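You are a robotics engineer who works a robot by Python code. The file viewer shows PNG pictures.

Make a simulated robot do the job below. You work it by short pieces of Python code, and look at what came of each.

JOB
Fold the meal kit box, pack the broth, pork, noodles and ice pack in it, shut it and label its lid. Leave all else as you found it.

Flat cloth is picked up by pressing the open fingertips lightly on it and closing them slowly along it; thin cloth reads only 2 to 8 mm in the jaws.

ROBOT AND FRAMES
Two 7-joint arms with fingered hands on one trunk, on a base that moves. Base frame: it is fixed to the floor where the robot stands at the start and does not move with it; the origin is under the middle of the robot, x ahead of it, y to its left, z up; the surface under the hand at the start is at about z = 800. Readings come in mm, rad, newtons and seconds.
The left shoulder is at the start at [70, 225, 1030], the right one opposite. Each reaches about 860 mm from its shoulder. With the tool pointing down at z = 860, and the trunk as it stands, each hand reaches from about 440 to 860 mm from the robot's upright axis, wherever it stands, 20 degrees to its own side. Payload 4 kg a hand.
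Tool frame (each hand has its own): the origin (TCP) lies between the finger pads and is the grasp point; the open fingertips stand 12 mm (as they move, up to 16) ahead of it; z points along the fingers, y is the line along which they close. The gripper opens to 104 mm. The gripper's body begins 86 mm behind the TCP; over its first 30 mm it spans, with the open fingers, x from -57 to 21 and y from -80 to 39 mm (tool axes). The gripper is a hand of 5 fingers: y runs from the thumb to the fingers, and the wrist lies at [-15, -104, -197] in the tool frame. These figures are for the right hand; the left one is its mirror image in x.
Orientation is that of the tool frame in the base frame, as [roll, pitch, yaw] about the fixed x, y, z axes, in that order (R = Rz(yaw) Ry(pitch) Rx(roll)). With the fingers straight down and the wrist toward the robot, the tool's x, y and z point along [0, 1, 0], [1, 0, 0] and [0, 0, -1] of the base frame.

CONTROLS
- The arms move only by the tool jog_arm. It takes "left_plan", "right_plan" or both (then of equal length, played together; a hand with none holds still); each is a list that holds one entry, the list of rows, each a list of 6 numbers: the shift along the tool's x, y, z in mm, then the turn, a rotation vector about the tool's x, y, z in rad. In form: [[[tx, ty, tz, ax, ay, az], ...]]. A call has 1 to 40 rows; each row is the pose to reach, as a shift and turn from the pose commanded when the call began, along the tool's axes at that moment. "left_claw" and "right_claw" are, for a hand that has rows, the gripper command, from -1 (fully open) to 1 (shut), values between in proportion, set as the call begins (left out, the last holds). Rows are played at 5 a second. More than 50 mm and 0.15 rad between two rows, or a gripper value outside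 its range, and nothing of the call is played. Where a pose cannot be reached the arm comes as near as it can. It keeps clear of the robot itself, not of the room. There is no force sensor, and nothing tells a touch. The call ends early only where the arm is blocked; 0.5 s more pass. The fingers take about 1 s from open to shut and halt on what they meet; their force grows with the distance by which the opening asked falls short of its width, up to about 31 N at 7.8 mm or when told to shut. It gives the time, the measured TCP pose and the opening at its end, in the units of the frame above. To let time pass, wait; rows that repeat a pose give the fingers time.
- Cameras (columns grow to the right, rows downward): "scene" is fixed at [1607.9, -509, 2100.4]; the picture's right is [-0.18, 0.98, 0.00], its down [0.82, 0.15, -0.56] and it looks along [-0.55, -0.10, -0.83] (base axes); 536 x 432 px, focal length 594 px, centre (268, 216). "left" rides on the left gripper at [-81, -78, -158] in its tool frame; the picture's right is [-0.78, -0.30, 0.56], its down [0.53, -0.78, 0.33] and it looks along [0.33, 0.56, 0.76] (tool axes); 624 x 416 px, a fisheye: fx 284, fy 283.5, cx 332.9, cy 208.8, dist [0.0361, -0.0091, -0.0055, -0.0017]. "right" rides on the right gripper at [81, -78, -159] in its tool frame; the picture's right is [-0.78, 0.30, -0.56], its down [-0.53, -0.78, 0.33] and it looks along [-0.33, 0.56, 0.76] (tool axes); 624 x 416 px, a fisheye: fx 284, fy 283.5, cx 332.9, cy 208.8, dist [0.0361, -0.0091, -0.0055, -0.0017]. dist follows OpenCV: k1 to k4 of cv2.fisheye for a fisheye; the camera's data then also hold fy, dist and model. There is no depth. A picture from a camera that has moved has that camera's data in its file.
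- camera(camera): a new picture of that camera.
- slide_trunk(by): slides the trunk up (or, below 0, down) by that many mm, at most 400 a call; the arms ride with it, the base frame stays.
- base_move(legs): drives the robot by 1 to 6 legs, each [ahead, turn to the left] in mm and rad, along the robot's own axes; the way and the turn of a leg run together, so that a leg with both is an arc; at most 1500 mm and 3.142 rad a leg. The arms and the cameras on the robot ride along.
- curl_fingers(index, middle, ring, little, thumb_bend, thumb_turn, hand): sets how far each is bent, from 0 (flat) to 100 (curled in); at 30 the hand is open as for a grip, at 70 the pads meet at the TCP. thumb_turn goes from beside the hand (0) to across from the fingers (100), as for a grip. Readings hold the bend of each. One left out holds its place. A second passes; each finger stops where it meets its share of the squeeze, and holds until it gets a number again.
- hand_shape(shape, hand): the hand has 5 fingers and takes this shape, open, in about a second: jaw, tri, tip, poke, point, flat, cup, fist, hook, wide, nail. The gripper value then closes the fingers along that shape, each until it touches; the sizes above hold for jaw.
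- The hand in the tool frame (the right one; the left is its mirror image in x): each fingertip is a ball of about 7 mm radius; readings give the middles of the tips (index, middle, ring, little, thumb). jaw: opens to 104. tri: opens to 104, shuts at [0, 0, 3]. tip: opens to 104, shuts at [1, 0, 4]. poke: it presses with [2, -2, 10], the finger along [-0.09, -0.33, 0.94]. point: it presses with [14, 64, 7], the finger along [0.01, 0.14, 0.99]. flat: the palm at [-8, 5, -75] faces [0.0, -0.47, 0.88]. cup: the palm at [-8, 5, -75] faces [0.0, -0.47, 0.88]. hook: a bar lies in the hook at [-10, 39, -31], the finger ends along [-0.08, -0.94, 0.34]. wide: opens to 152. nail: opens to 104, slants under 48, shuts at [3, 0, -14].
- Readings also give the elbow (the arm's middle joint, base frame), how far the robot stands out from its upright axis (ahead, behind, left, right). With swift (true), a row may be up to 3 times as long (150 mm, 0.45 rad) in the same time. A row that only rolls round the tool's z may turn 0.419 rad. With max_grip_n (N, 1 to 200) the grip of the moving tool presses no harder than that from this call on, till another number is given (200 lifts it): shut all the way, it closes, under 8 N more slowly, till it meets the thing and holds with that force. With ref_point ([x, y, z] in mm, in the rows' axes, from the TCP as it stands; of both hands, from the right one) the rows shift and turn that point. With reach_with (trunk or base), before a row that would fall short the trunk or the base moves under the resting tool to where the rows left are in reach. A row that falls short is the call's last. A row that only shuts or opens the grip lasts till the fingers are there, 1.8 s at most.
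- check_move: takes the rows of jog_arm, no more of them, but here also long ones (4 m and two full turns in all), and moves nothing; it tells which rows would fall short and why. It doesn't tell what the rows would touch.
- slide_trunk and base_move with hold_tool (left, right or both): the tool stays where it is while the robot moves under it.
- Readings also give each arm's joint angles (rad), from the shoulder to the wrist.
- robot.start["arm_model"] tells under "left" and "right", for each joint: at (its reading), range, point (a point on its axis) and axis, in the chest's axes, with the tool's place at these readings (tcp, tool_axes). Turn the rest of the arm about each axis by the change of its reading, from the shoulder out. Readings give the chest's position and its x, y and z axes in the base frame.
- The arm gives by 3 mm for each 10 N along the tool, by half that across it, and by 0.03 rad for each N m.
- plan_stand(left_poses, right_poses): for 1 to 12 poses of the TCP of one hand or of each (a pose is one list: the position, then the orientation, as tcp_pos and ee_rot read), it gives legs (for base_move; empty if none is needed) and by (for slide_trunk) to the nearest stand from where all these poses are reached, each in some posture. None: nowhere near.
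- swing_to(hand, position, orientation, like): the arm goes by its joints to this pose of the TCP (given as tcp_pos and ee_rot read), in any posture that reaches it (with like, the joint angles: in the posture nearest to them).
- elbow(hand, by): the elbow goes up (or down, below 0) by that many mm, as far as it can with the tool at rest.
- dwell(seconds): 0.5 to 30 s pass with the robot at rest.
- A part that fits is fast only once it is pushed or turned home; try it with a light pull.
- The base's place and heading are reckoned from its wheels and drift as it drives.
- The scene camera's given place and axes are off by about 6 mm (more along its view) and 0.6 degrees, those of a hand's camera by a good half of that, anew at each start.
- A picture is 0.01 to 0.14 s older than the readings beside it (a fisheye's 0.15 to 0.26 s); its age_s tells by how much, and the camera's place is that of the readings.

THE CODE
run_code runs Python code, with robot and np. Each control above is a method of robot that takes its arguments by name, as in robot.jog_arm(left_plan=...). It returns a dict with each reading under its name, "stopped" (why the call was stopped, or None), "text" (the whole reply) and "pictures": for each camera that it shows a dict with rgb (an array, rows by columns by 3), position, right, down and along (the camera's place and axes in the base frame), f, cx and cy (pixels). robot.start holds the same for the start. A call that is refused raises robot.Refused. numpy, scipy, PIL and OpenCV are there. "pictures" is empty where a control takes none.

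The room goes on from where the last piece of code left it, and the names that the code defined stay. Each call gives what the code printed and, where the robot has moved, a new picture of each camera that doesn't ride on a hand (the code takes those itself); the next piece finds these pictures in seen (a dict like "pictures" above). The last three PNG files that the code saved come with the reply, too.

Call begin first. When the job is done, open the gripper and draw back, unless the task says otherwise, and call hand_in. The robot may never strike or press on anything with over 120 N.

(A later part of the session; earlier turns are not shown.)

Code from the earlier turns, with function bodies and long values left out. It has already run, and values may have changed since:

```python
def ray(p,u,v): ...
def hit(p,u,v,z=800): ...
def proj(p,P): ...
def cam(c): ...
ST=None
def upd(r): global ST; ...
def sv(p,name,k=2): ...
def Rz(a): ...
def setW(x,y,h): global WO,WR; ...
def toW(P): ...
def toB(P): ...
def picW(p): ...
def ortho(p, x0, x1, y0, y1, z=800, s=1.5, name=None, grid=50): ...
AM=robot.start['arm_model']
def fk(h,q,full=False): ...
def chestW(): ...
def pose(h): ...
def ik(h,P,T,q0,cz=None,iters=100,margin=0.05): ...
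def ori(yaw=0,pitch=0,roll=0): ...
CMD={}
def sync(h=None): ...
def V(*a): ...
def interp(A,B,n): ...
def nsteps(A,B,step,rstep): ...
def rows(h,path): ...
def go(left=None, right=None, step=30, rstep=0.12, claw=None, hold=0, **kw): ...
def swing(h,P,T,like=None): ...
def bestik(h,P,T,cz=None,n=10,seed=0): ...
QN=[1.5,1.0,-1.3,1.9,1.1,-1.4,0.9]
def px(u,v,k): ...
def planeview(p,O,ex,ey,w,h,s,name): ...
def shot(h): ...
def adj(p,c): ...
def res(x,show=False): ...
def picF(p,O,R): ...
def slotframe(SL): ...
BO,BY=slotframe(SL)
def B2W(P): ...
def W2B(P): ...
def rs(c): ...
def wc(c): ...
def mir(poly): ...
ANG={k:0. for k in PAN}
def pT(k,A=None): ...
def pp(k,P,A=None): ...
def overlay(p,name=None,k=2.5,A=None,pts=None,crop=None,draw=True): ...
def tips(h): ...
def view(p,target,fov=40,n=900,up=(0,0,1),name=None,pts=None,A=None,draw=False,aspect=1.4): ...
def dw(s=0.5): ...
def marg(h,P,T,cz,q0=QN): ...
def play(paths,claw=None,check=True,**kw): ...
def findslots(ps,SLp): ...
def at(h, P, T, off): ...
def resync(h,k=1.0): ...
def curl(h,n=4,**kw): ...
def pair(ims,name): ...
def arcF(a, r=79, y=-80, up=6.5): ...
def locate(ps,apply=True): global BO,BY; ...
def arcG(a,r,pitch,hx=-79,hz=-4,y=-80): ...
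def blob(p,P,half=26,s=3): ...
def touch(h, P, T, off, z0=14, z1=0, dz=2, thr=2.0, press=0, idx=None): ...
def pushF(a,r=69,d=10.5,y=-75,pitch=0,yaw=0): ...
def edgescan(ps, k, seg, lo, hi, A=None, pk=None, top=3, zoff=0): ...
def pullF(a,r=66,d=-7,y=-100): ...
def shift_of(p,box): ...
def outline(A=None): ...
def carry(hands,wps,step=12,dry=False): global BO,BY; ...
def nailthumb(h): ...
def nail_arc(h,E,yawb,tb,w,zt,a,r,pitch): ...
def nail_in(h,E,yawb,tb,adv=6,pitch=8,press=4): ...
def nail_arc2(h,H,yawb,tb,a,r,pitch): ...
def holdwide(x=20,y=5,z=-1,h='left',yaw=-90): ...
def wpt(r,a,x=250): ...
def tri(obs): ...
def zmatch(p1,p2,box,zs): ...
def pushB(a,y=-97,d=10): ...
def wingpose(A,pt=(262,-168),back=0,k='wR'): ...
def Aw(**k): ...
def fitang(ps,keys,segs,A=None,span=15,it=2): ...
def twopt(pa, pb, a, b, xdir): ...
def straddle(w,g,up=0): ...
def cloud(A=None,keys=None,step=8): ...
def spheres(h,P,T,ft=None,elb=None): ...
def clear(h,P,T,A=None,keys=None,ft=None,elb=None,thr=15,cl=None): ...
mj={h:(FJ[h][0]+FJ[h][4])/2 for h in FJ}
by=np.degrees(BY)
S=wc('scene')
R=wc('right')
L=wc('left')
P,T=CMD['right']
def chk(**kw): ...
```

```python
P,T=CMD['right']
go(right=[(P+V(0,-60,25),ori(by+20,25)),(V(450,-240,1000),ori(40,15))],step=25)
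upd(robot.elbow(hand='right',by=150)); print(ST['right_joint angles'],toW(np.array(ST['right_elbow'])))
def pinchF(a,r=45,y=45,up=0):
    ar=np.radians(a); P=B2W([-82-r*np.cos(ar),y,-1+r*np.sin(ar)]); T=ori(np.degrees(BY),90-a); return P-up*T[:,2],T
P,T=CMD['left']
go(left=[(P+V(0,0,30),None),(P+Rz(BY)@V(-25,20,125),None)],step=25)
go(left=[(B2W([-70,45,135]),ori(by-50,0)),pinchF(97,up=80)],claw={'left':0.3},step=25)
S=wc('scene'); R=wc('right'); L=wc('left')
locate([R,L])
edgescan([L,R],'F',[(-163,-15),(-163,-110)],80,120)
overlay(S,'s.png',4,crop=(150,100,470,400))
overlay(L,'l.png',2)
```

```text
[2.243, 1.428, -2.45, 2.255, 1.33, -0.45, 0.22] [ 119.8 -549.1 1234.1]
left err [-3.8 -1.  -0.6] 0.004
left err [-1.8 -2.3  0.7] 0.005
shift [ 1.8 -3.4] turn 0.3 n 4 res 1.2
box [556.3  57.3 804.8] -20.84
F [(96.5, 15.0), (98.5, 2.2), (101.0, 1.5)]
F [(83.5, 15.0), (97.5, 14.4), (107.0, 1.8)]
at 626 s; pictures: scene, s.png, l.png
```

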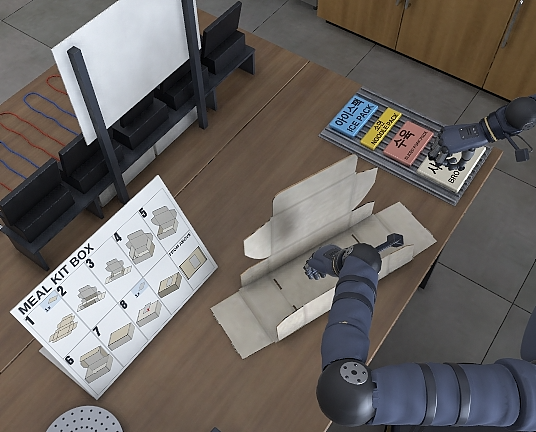

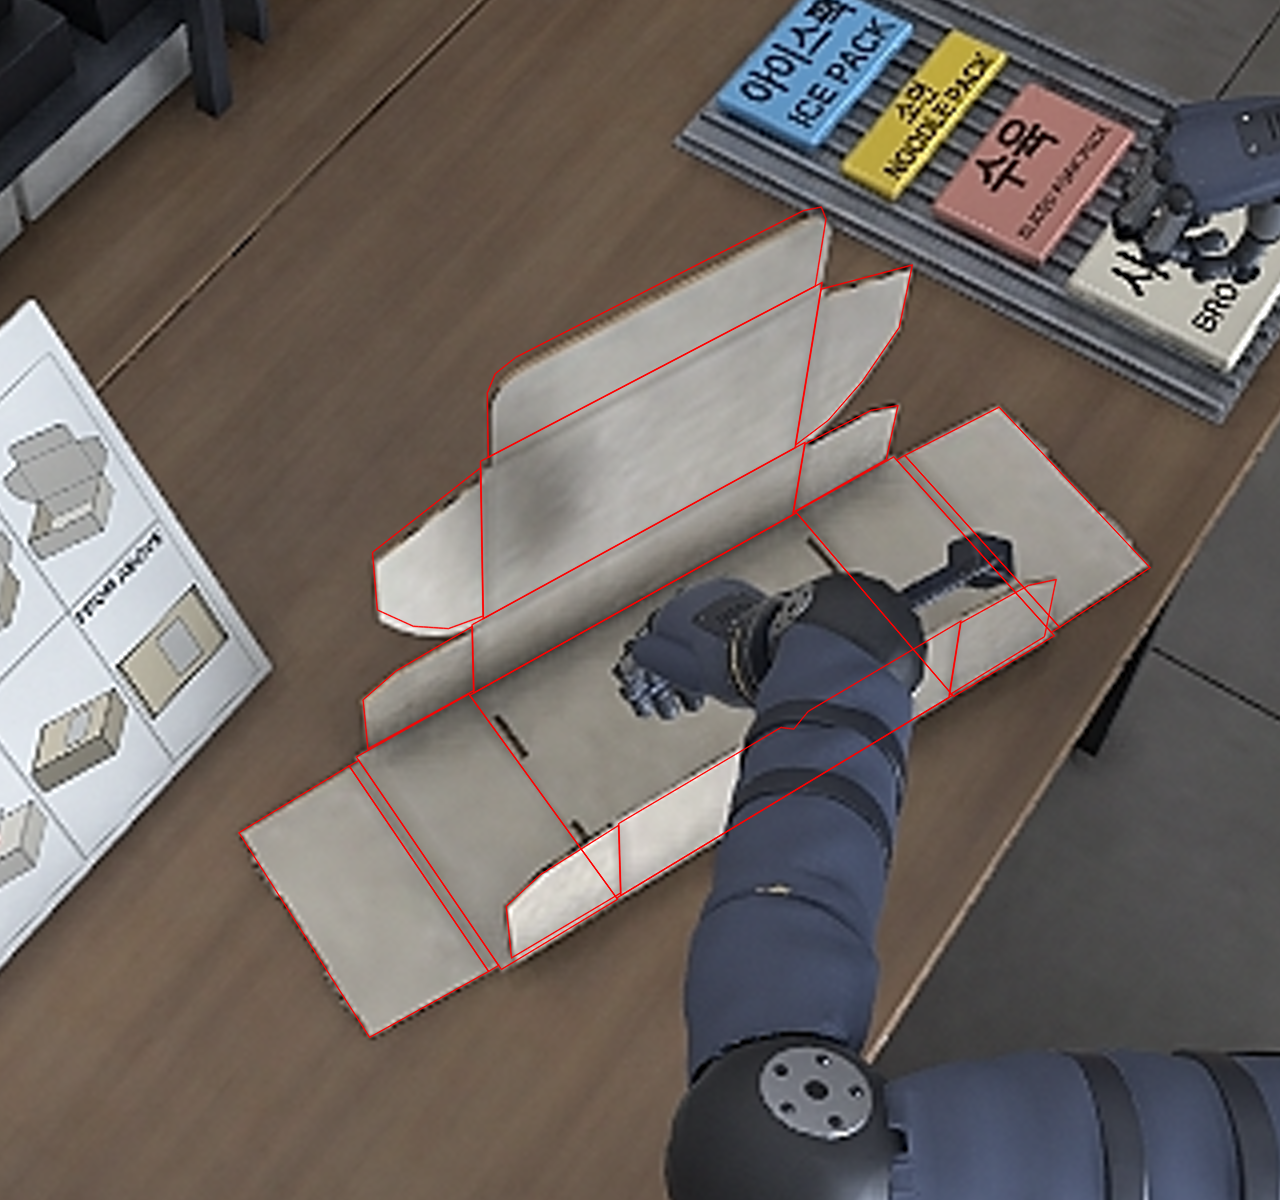

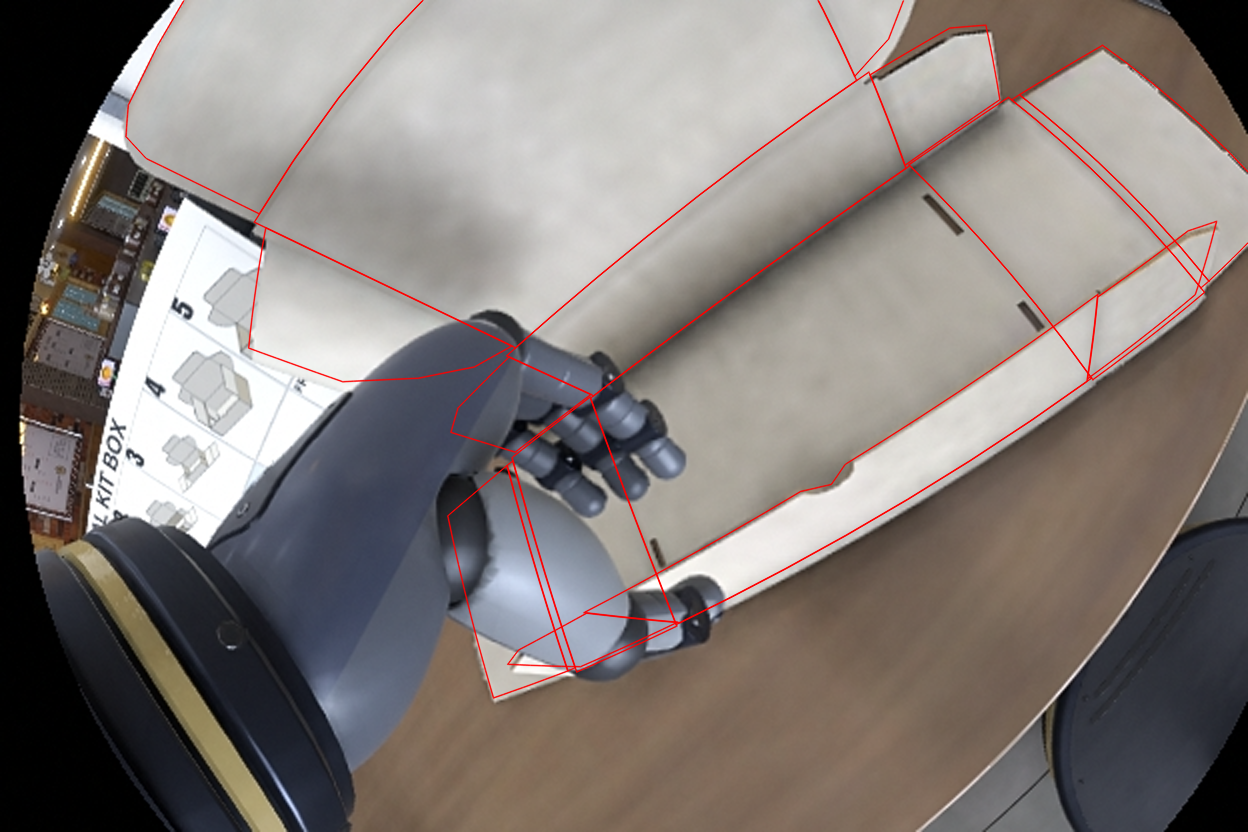

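```python
go(left=pinchF(97,up=45),step=20); resync('left',0.7)
go(left=pinchF(97,r=42),step=12,hold=1)
go(left=(None,None),claw={'left':1},hold=8,max_grip_n=20)
print(ST['left_grip_width'],ST['left_fingertips'])
go(left=pinchF(90,r=42),step=5,hold=1); ANG['F']=90
carry(['left'],[(540,78,-10),(520,92,0)],dry=True)
carry(['left'],[(540,78,-10),(520,92,0)])
dw(0.5)
S=wc('scene'); R=wc('right'); L=wc('left')
locate([S],False);locate([R,L])
overlay(S,'s.png',4,crop=(150,100,470,400))
overlay(L,'l.png',2)
```

```text
left err [-2.5 -2.1  0.2] 0.003
0.2 [[-7.2, 3.1, 1.9], [10.2, 3.1, 3.2], [27.1, 1.9, -0.3], [43.3, 1.6, -11.6], [-0.6, -9.4, 3.2]]
(540, 78, -10) card 125 rack 80
(520, 92, 0) card 182 rack 103
(540, 78, -10) card 125 rack 80
(520, 92, 0) card 182 rack 103
shift [-1.1  5.5] turn 5.18 n 3 res 1.0
shift [10.4  9.5] turn 0.0 n 2 res 0.9
box [530.4 101.5 804.8] 0.0
at 635 s; pictures: scene, s.png, l.png
```

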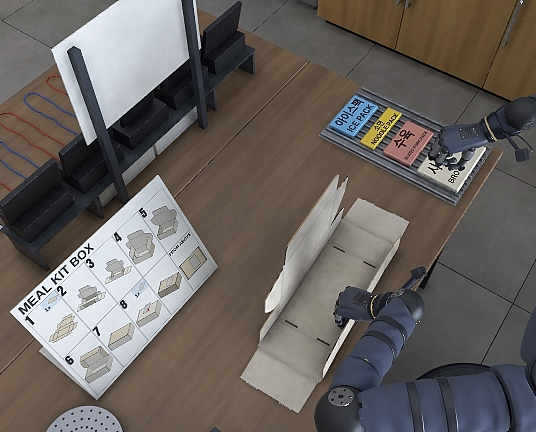

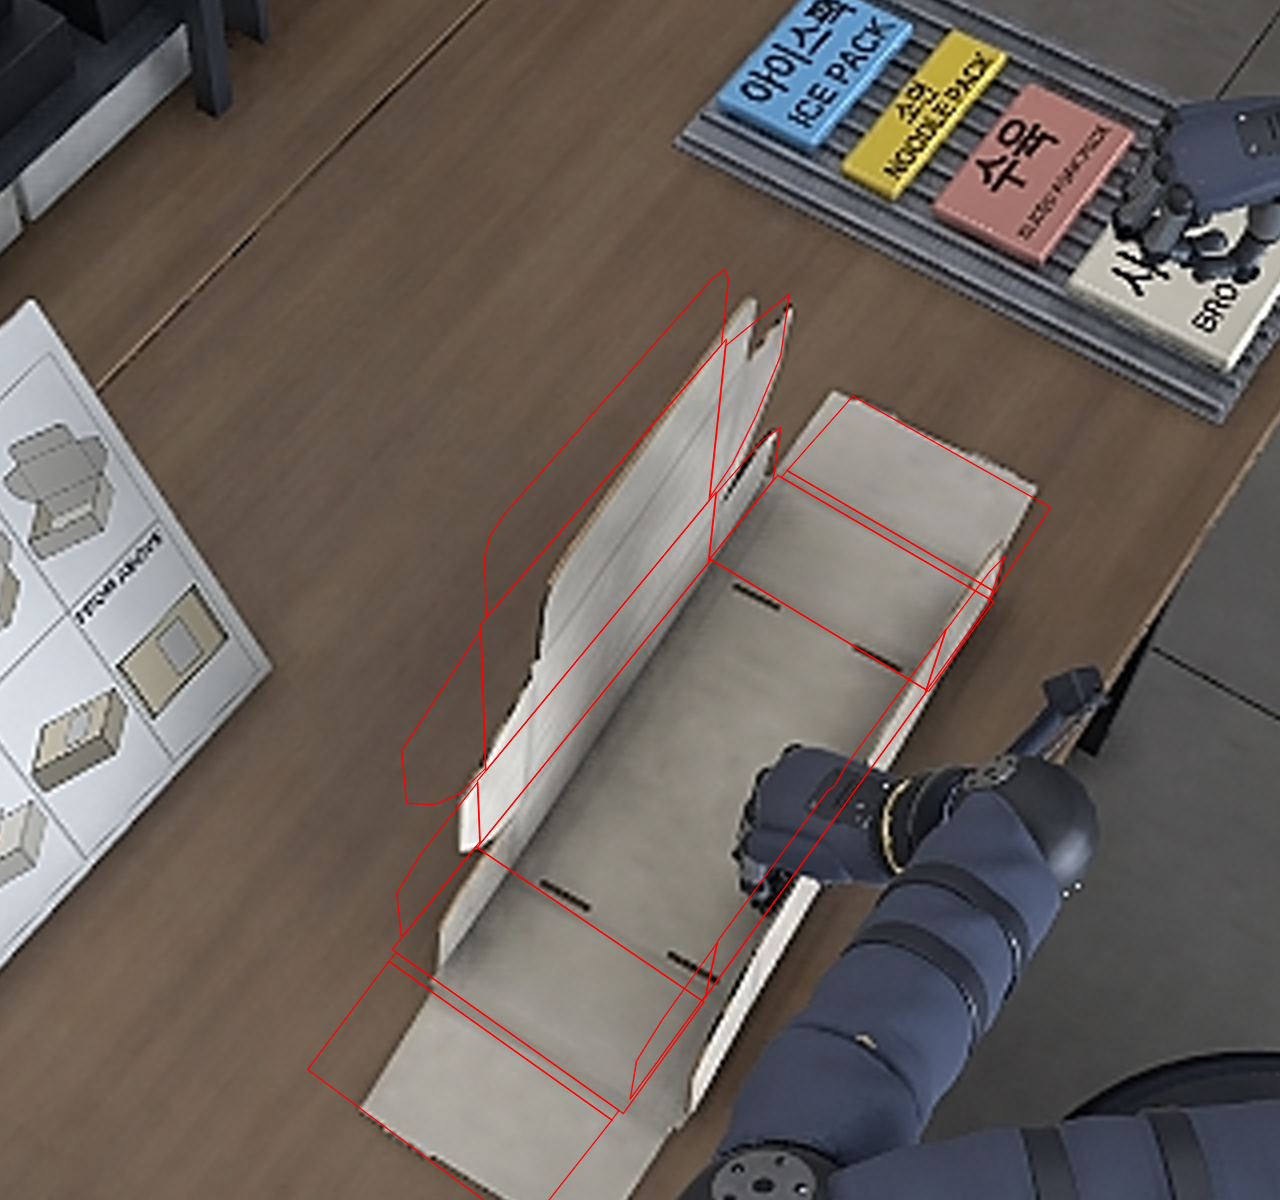

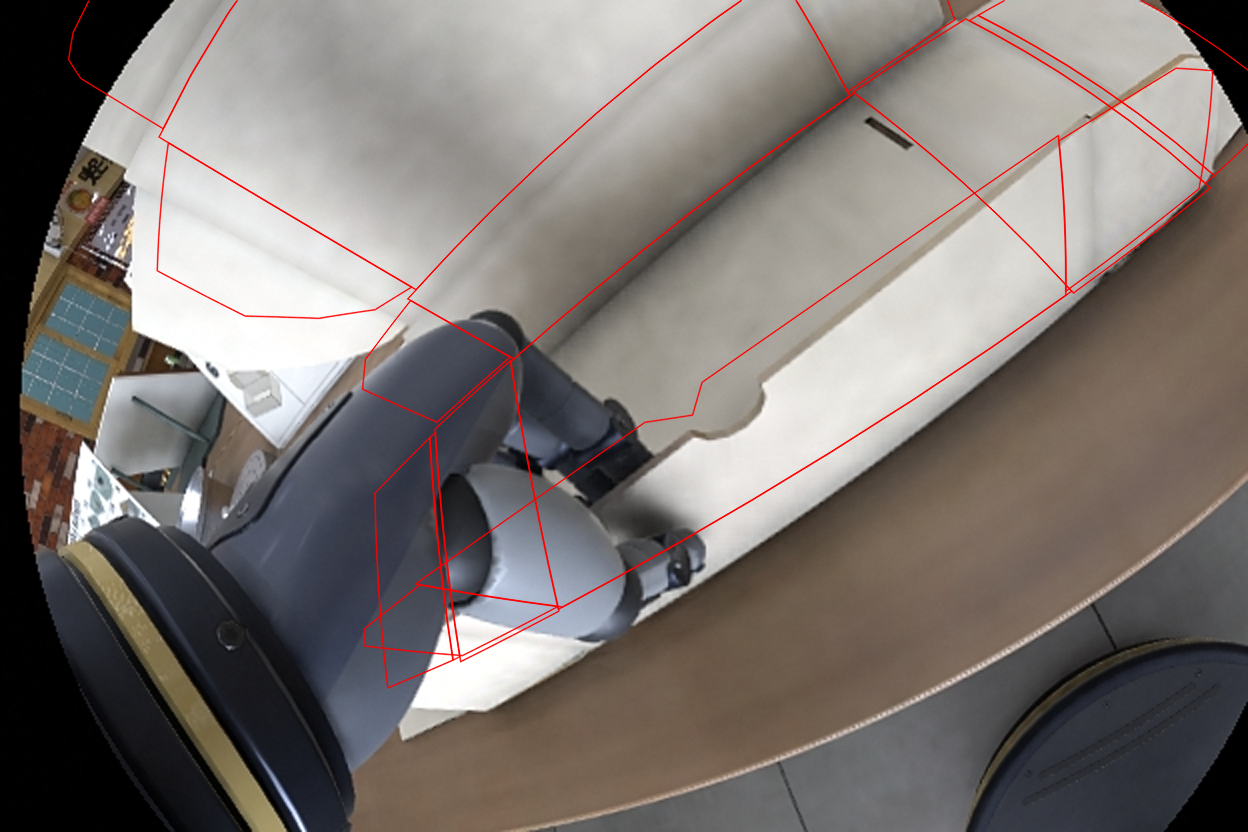

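```python
BO=V(520,92,804.8); BY=0.0; locate([S]); locate([S])
carry(['left'],[(520,92,0)])
go(left=(None,None),claw={'left':0.4},hold=5,max_grip_n=200)
P,T=CMD['left']
go(left=[(P+V(0,0,75),None),(B2W([-50,130,150]),ori(-50,0))],step=25)
upd(robot.hand_shape(shape='flat',hand='right')); dw(1.0)
print(curl('right',index=0,middle=100,ring=100,little=100,thumb_bend=100)); dw(0.5); print(ST['right_fingertips'])
S=wc('scene'); R=wc('right'); L=wc('left')
locate([S]);locate([R,L])
edgescan([L,R,S],'F',[(-163,-15),(-163,-110)],70,110)
edgescan([S,R],'tuck',[(401,-95),(401,95)],75,100,pk='B')
overlay(S,'s.png',4,crop=(170,130,490,430))
overlay(L,'l.png',2); overlay(R,'r.png',2)
```

```text
shift [-1.1  5.5] turn 5.17 n 3 res 1.0
box [518.9  97.5 804.8] 5.17
shift [ 0. -0.] turn -0.0 n 3 res 1.0
box [518.9  97.5 804.8] 5.17
(520, 92, 0) card 182 rack 103
[0.0, 98.0, 99.0, 98.0, 100.0, 27.0]
[[10.8, 95.8, -25.1], [-9.3, -6.8, -57.0], [-25.1, -10.1, -62.1], [-39.0, -10.2, -66.8], [40.8, 45.1, -56.6]]
shift [2.3 6.9] turn 3.85 n 3 res 1.2
box [522.3  98.9 804.8] 3.85
shift [3.2 1.6] turn 0.08 n 4 res 2.7
box [525.4 100.7 804.8] 3.93
F [(73.5, 15.0), (89.0, 14.8), (76.0, 4.5)]
F [(89.5, 12.9), (84.5, 1.6), (93.5, 1.2)]
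F [(82.0, 15.0), (91.0, 15.0), (97.0, 3.5)]
tuck [(92.5, 15.0), (96.5, 4.9), (78.0, 1.3)]
tuck [(76.0, 2.5), (78.0, 2.1), (80.5, 1.2)]
at 648 s; pictures: scene, s.png, l.png, r.png
```

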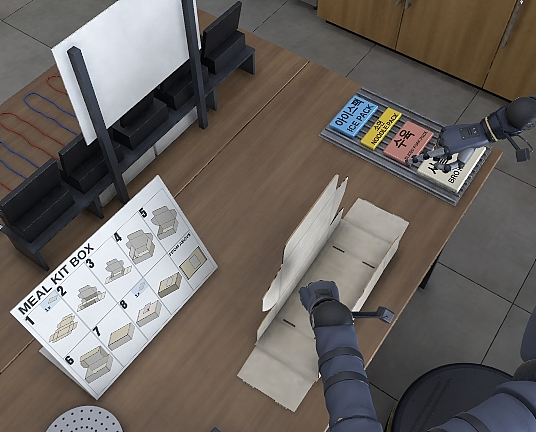

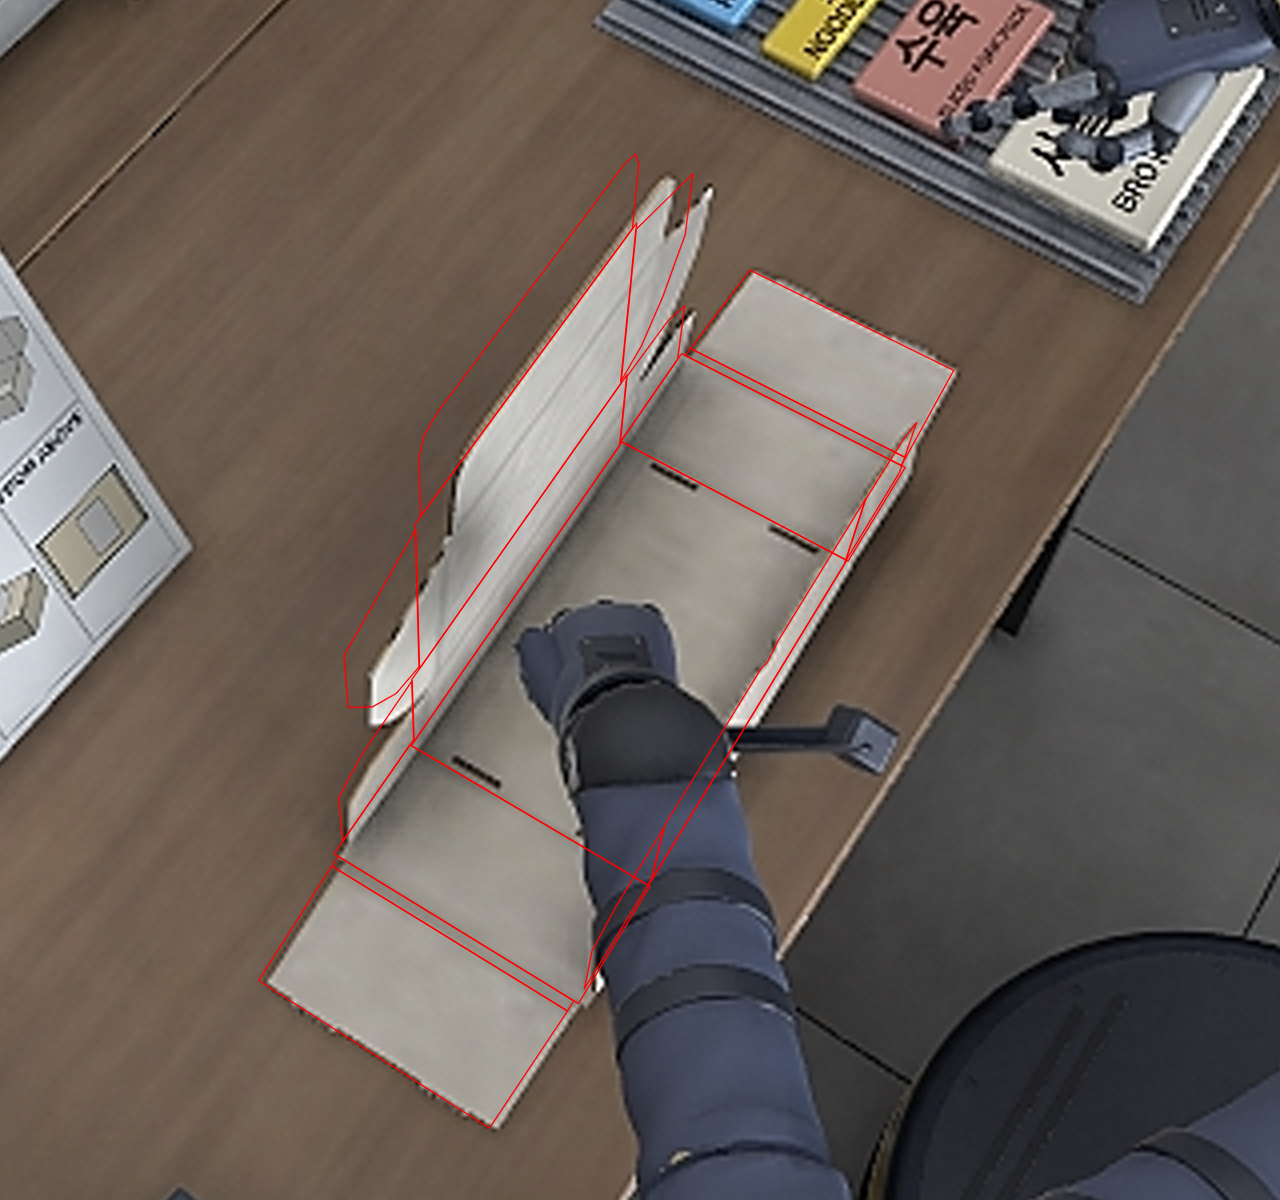

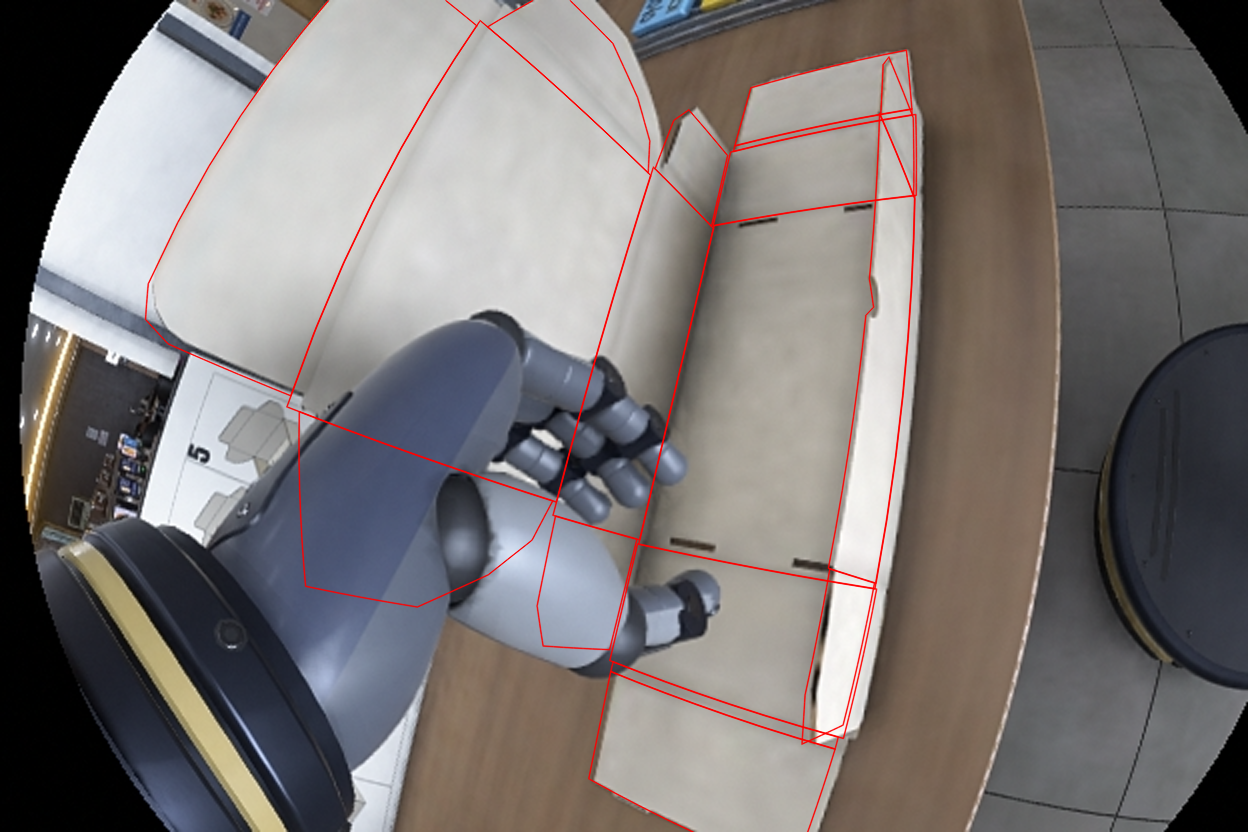

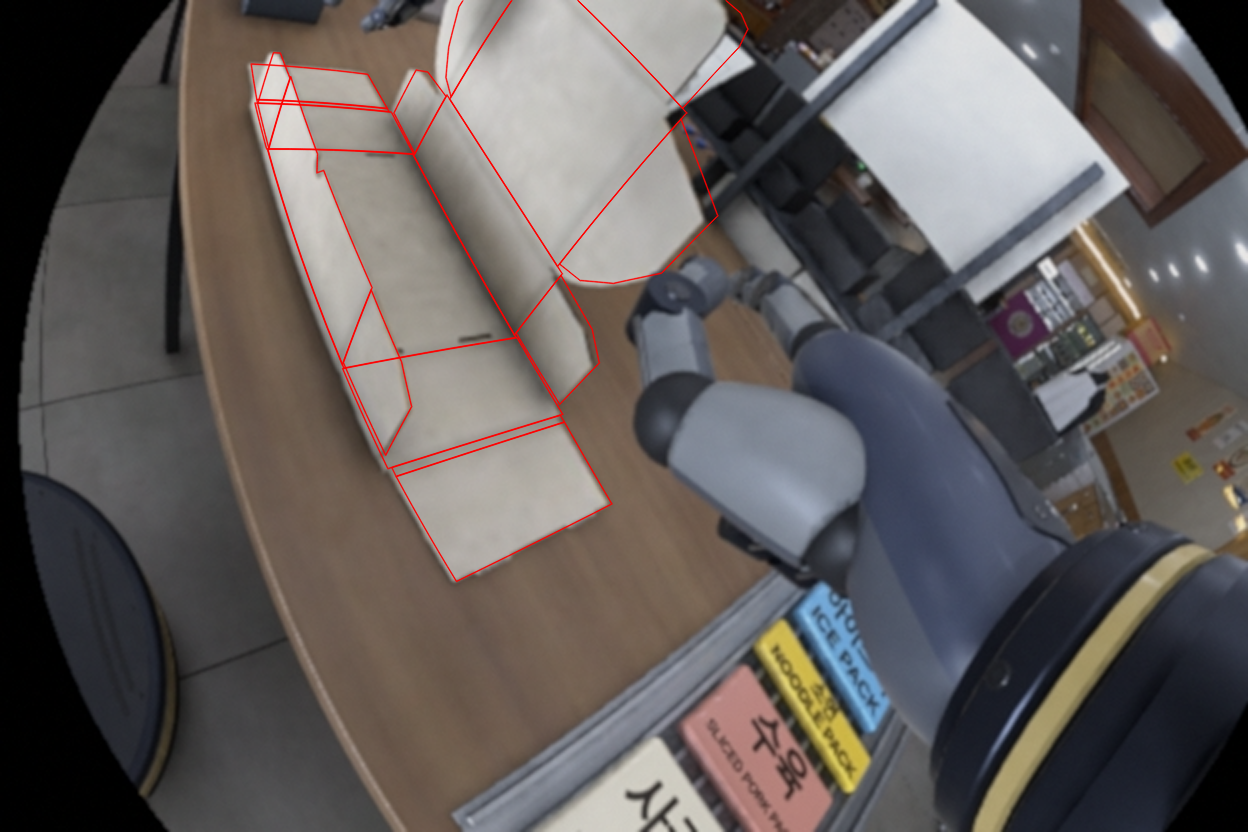

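```python
ANG.update(F=89,B=92); by=np.degrees(BY)
def hold(h,x,y,z=-2,start=125):
    s=1 if h=='left' else -1
    Th=ori(np.degrees(BY)-88*s,0,4*s)
    go(**{h:[at(h,B2W([x-15,y,start]),Th,mj[h]),at(h,B2W([x,y,60]),Th,mj[h]),at(h,B2W([x,y,22]),Th,mj[h])]},claw={h:-1},step=25); resync(h,0.7)
    go(**{h:at(h,B2W([x,y,z]),Th,mj[h])},step=7,hold=1); print(h,W2B(tips(h))[[0,1,4]].round(1).tolist())
hold('left',-15,40)
ixR=np.array(ST['right_fingertips'][0])
def earpose(h,wall,a,r=60,z=25,d=8,yaw=85,pitch=0,ix=None):
    sy=-1 if h=='right' else 1; sx=1 if wall=='B' else -1; ar=np.radians(a)
    p=V(sx*(82-r*np.sin(ar)+d*np.cos(ar)),sy*(126+r*np.cos(ar)+d*np.sin(ar)),z)
    return at(h,B2W(p),ori(np.degrees(BY)-sy*yaw,pitch),ix if ix is not None else (ixR if h=='right' else ixL))
for a in (-10,20,60,90,128):
    P,T=earpose('right','B',a); m,q,pts=marg('right',P,T,1207)
    print(a,round(m,2),clear('right',P,T,A=Aw(eBR=max(a,0)),elb=pts[3],thr=10))
P,T=earpose('right','B',-14)
go(right=[(P+V(0,-70,70),T),(P+V(0,-45,0),T),(P,T)],step=25,hold=1); resync('right',0.7)
S=wc('scene'); R=wc('right'); L=wc('left')
overlay(S,'s.png',4,crop=(170,100,490,400))
overlay(R,'r.png',2)
```

```text
left err [-0.5 -1.2  6.6] 0.02
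left [[-17.3, -19.7, 5.6], [0.2, -20.2, 5.7], [-15.0, 98.0, 5.0]]
-10 0.38 {('f0', 'eBR'): 10}
20 0.76 {('f0', 'eBR'): 1}
60 0.86 {('f0', 'eBR'): 0}
90 0.91 {('f0', 'eBR'): 0}
128 0.87 {('f0', 'eBR'): -1, ('palm', 'wR'): 8}
at 656 s; pictures: scene, s.png, r.png
```

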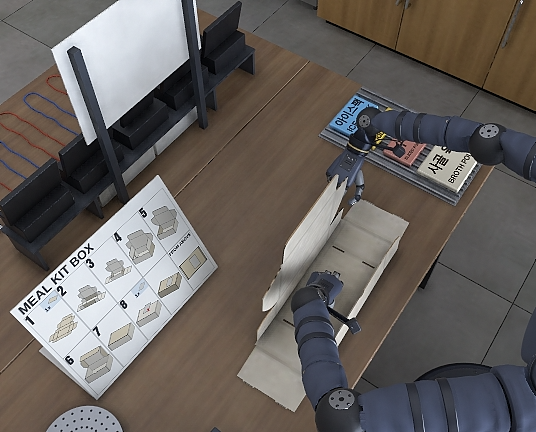

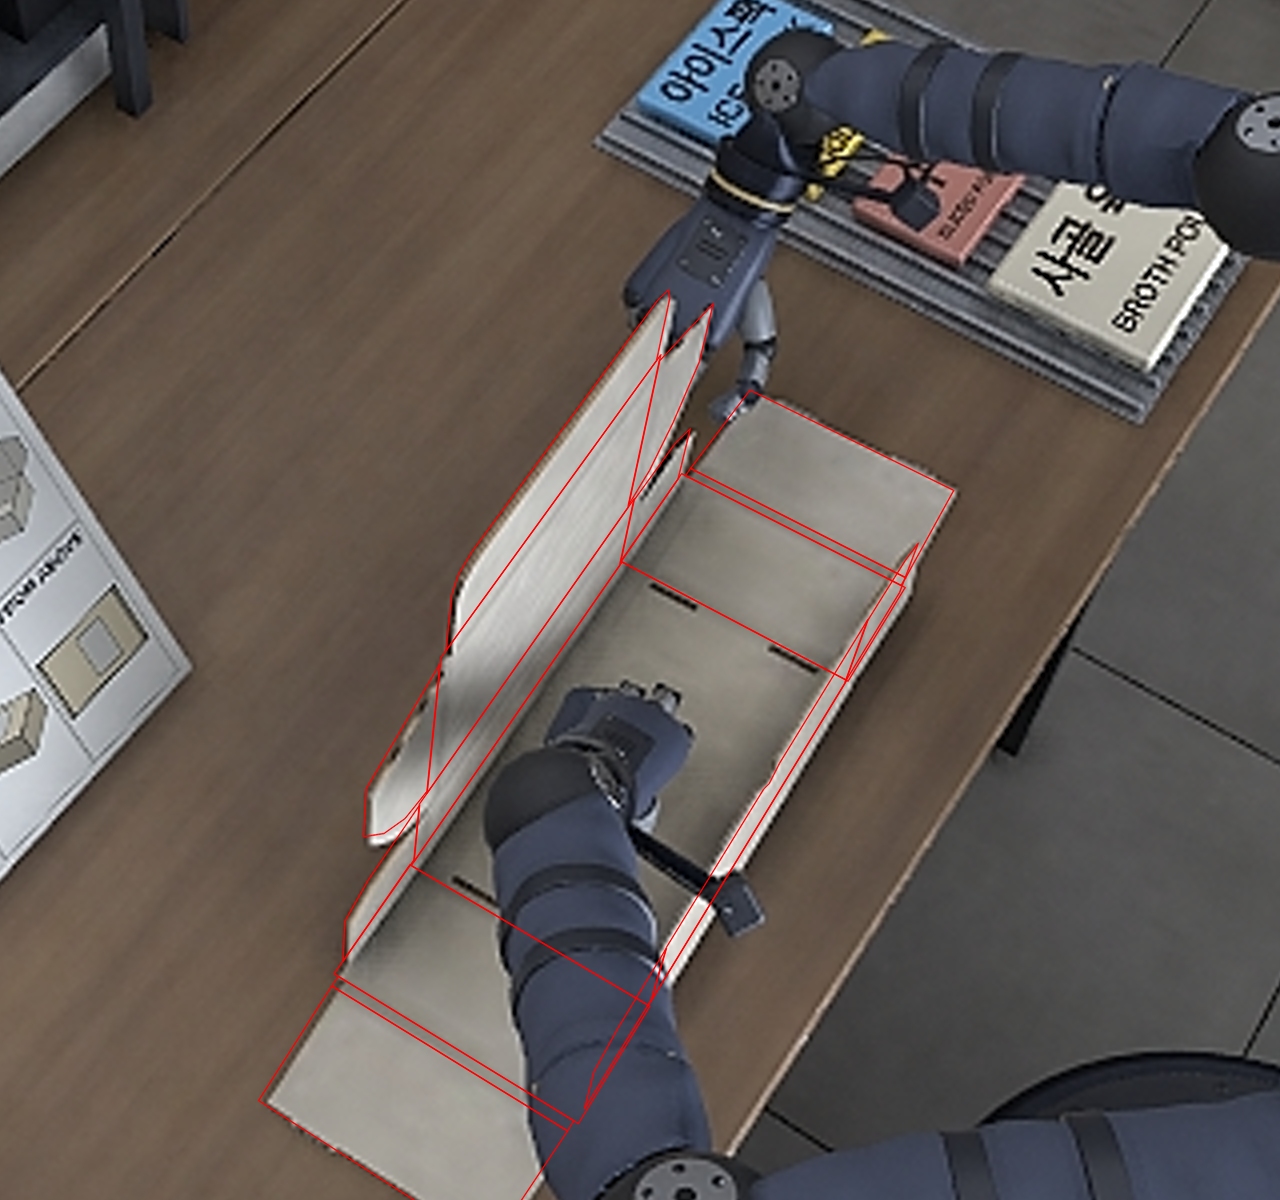

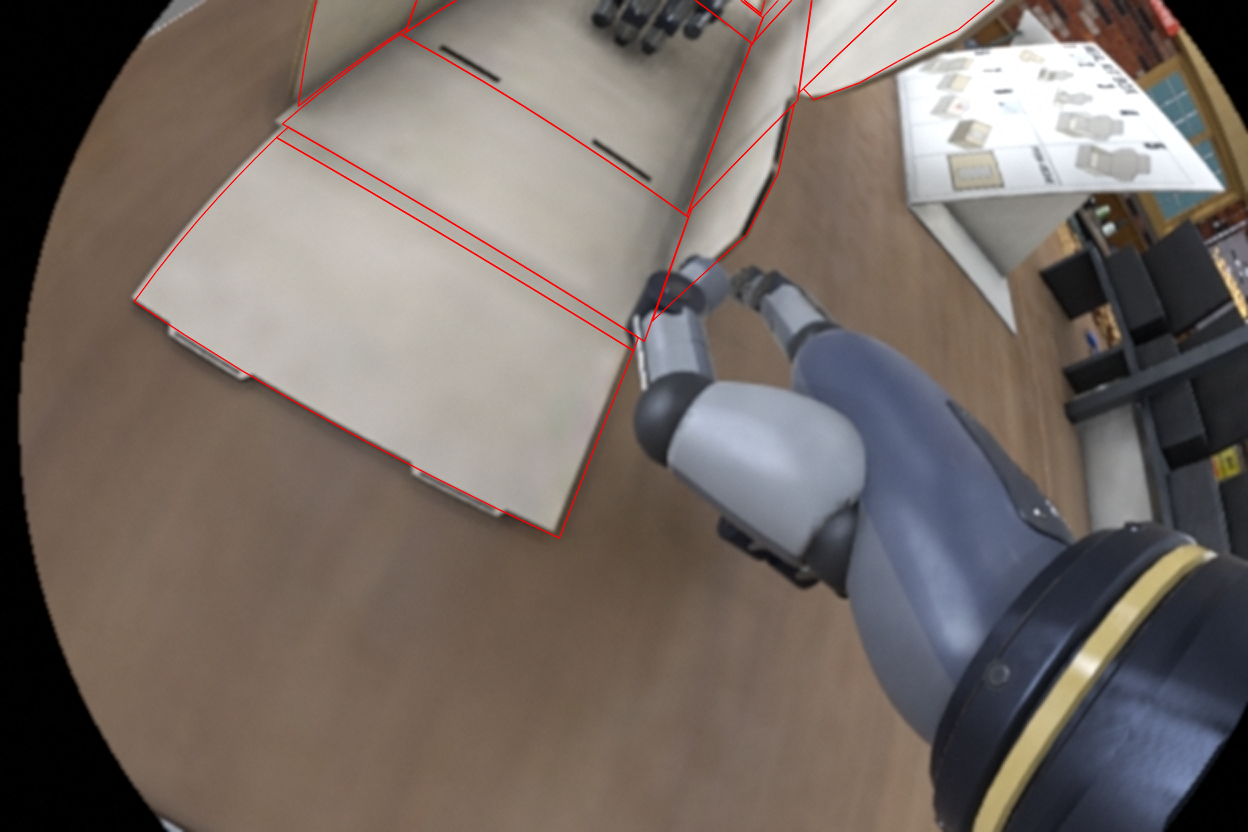

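```python
go(right=[earpose('right','B',a,yaw=y) for a,y in [(0,85),(20,85),(40,85),(60,83),(80,80),(95,78)]],step=12,hold=1)
R=wc('right'); overlay(R,'r.png',2,A=Aw(eBR=93))
go(right=[earpose('right','B',a,yaw=y) for a,y in [(110,76),(126,75)]],step=10,hold=2)
R=wc('right'); L=wc('left'); S=wc('scene'); overlay(R,'r1.png',2,A=Aw(eBR=124))
EB={'eBR':[(161,-128),(158,-180),(146,-204),(90,-204)],'eFR':[(-161,-128),(-158,-180),(-146,-204),(-90,-204)],'eBL':[(161,128),(158,180),(146,204),(90,204)],'eFL':[(-161,128),(-158,180),(-146,204),(-90,204)]}
edgescan([R,L,S],'eBR',EB['eBR'],90,150)
go(right=[earpose('right','B',a,yaw=y) for a,y in [(105,76),(85,78),(65,80)]],step=12,hold=2)
R=wc('right'); L=wc('left'); S=wc('scene'); ANG['eBR']=90
edgescan([R,L,S],'eBR',EB['eBR'],60,120)
edgescan([S],'tuck',[(401,-95),(401,95)],75,100,pk='B')
overlay(R,'r2.png',2)
```

```text
eBR [(143.0, 6.9), (105.5, 2.7), (104.0, 2.7)]
eBR [(131.0, 10.3), (133.5, 9.2), (132.5, 8.6)]
eBR [(124.5, 10.9), (119.0, 10.0), (116.0, 9.3)]
eBR [(92.0, 9.4), (96.0, 8.9), (115.5, 3.2)]
eBR [(88.0, 11.4), (83.0, 9.6), (75.5, 4.4)]
eBR [(87.0, 10.0), (92.0, 7.7), (63.0, 6.3)]
tuck [(90.0, 15.0), (94.5, 5.6), (93.5, 3.5)]
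at 667 s; pictures: scene, r.png, r1.png, r2.png
```

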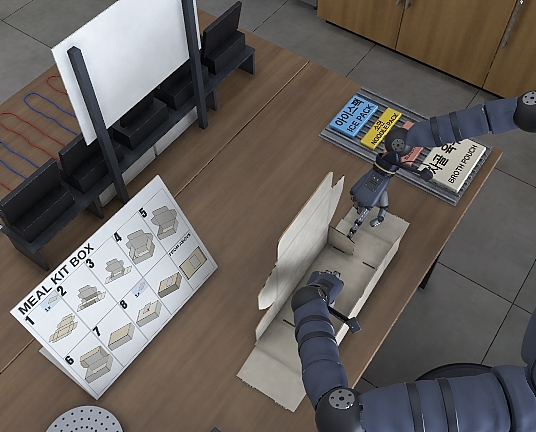

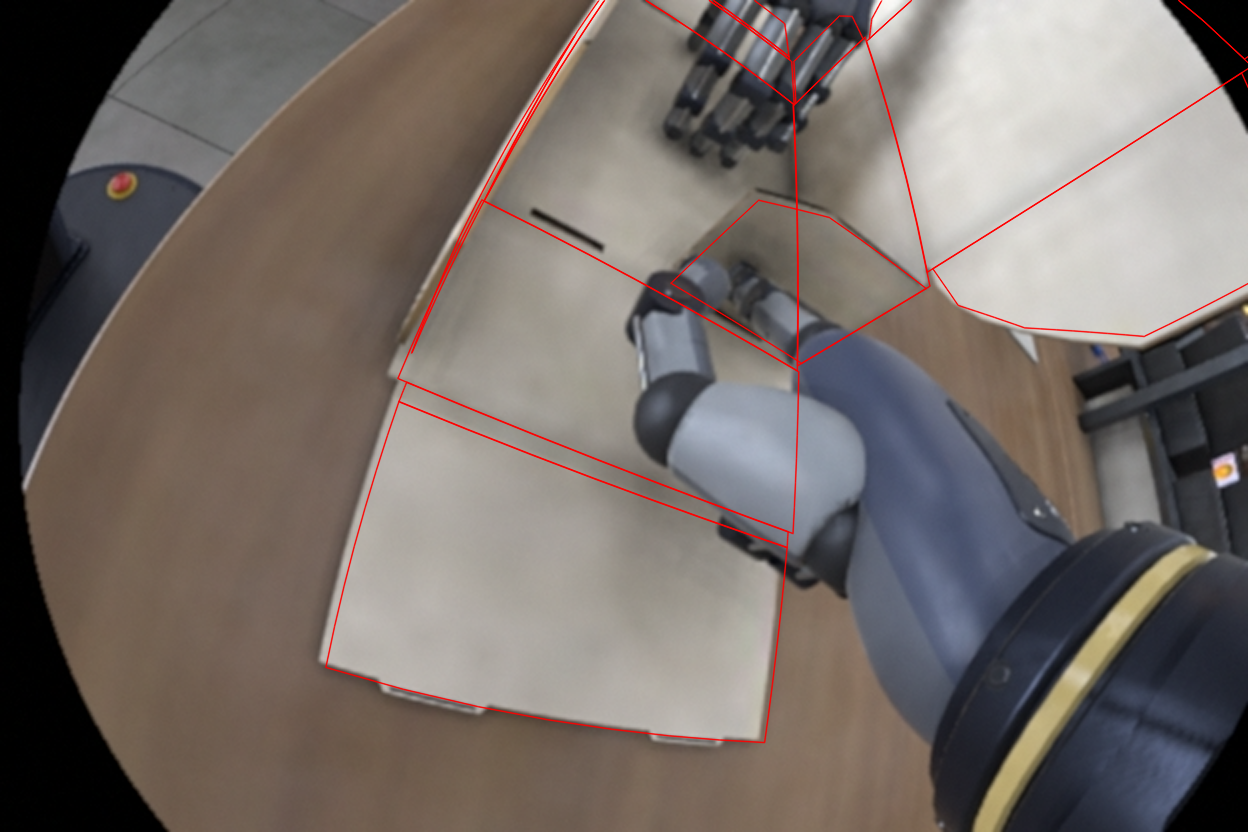

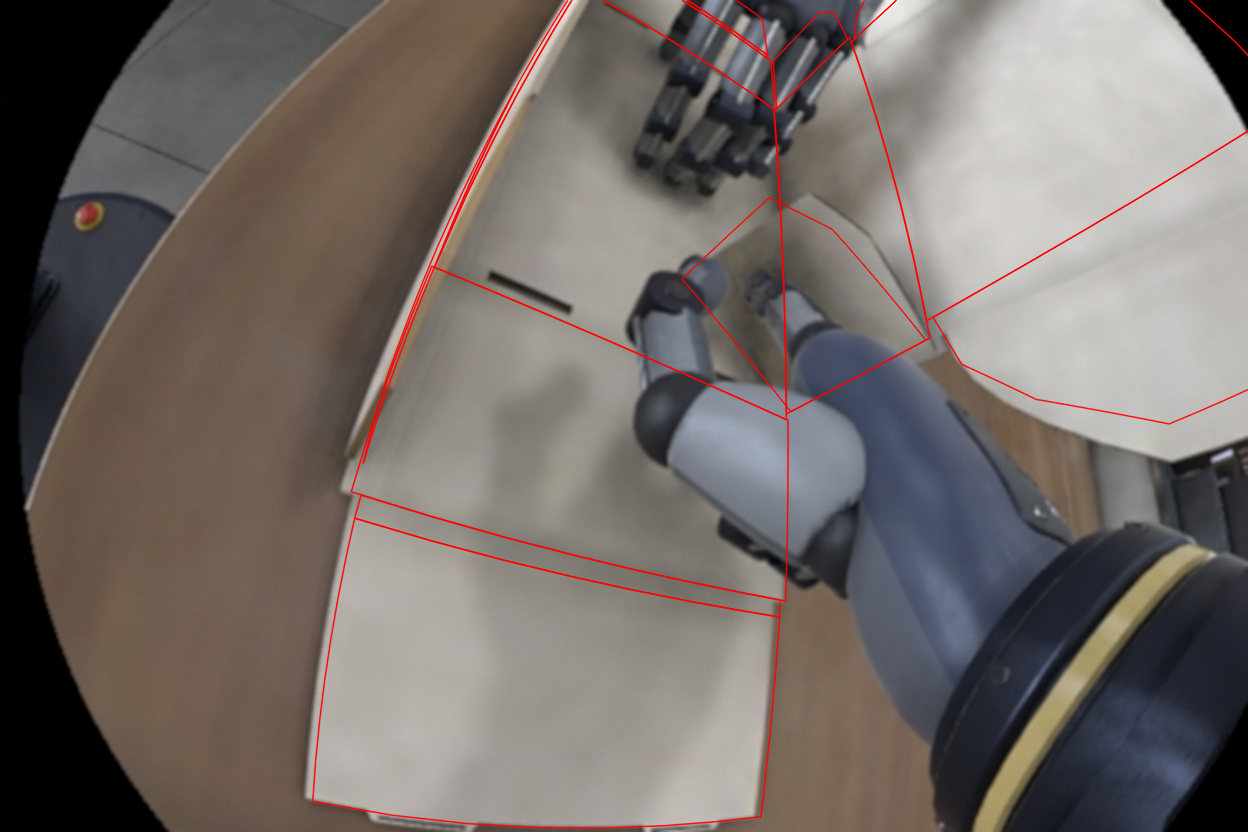

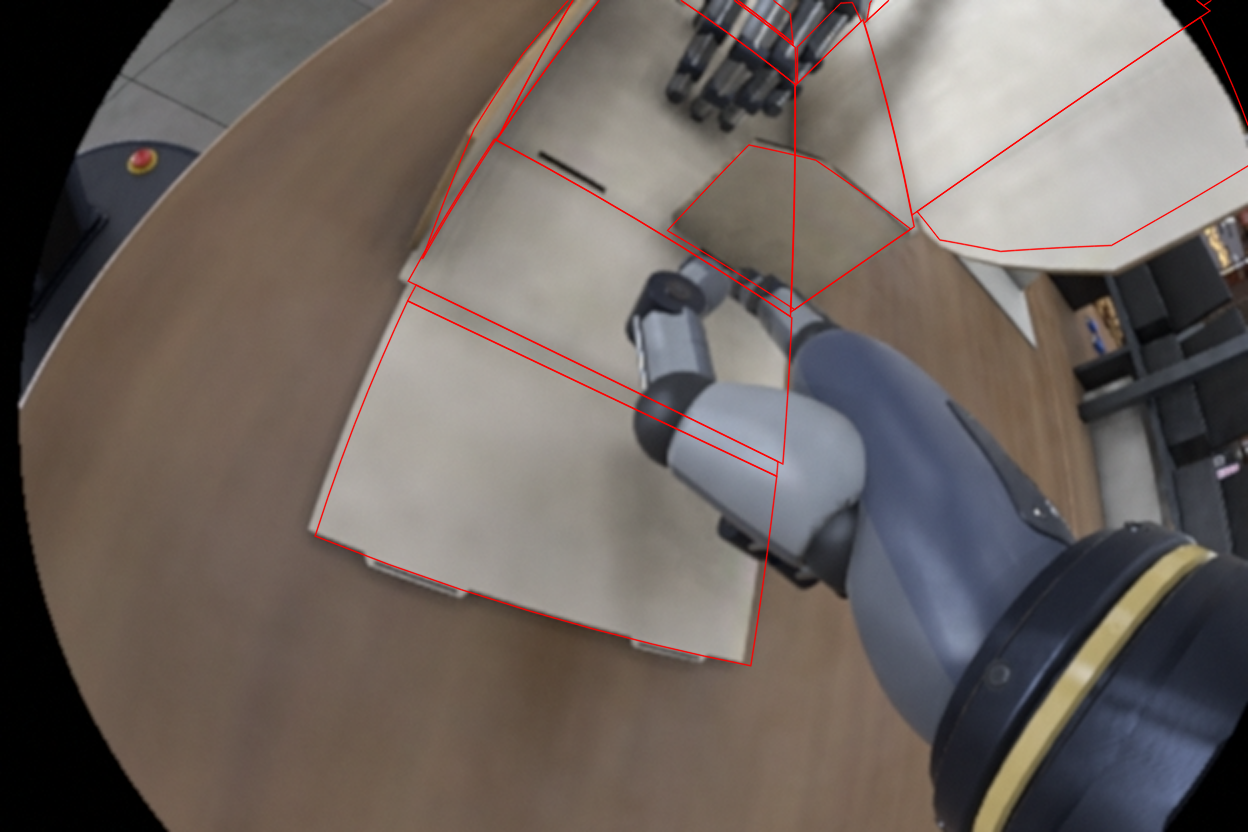

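```python
ANG['B']=90.5
T=ori(by+85,0)
go(right=[at('right',B2W([10,-235,30]),T,ixR),at('right',B2W([-107,-235,28]),T,ixR),earpose('right','F',-14)],step=22,hold=1); resync('right',0.7)
go(right=[earpose('right','F',a,yaw=y) for a,y in [(0,85),(20,85),(40,85),(60,85),(80,87),(95,90),(110,92),(127,94)]],step=12,hold=2)
R=wc('right'); L=wc('left'); S=wc('scene'); overlay(R,'r1.png',2,A=Aw(eFR=124))
go(right=[earpose('right','F',a,yaw=y) for a,y in [(105,92),(85,90),(65,90)]]+[at('right',B2W([-10,-215,50]),ori(by+88,0),ixR)],step=12,hold=2)
R=wc('right'); L=wc('left'); S=wc('scene'); ANG['eFR']=90
edgescan([R,L,S],'eFR',EB['eFR'],60,120)
edgescan([L,S],'F',[(-163,-15),(-163,-110)],70,110)
overlay(R,'r2.png',2); overlay(L,'l.png',2)
```

```text
eFR [(93.5, 6.4), (90.0, 6.3), (118.5, 2.9)]
eFR [(86.0, 8.3), (101.5, 8.1), (115.0, 2.1)]
eFR [(91.5, 10.8), (115.5, 2.8), (112.5, 2.8)]
F [(85.5, 15.0), (83.5, 13.8), (79.5, 8.6)]
F [(82.0, 15.0), (87.5, 15.0), (96.5, 2.5)]
at 680 s; pictures: scene, r1.png, r2.png, l.png
```

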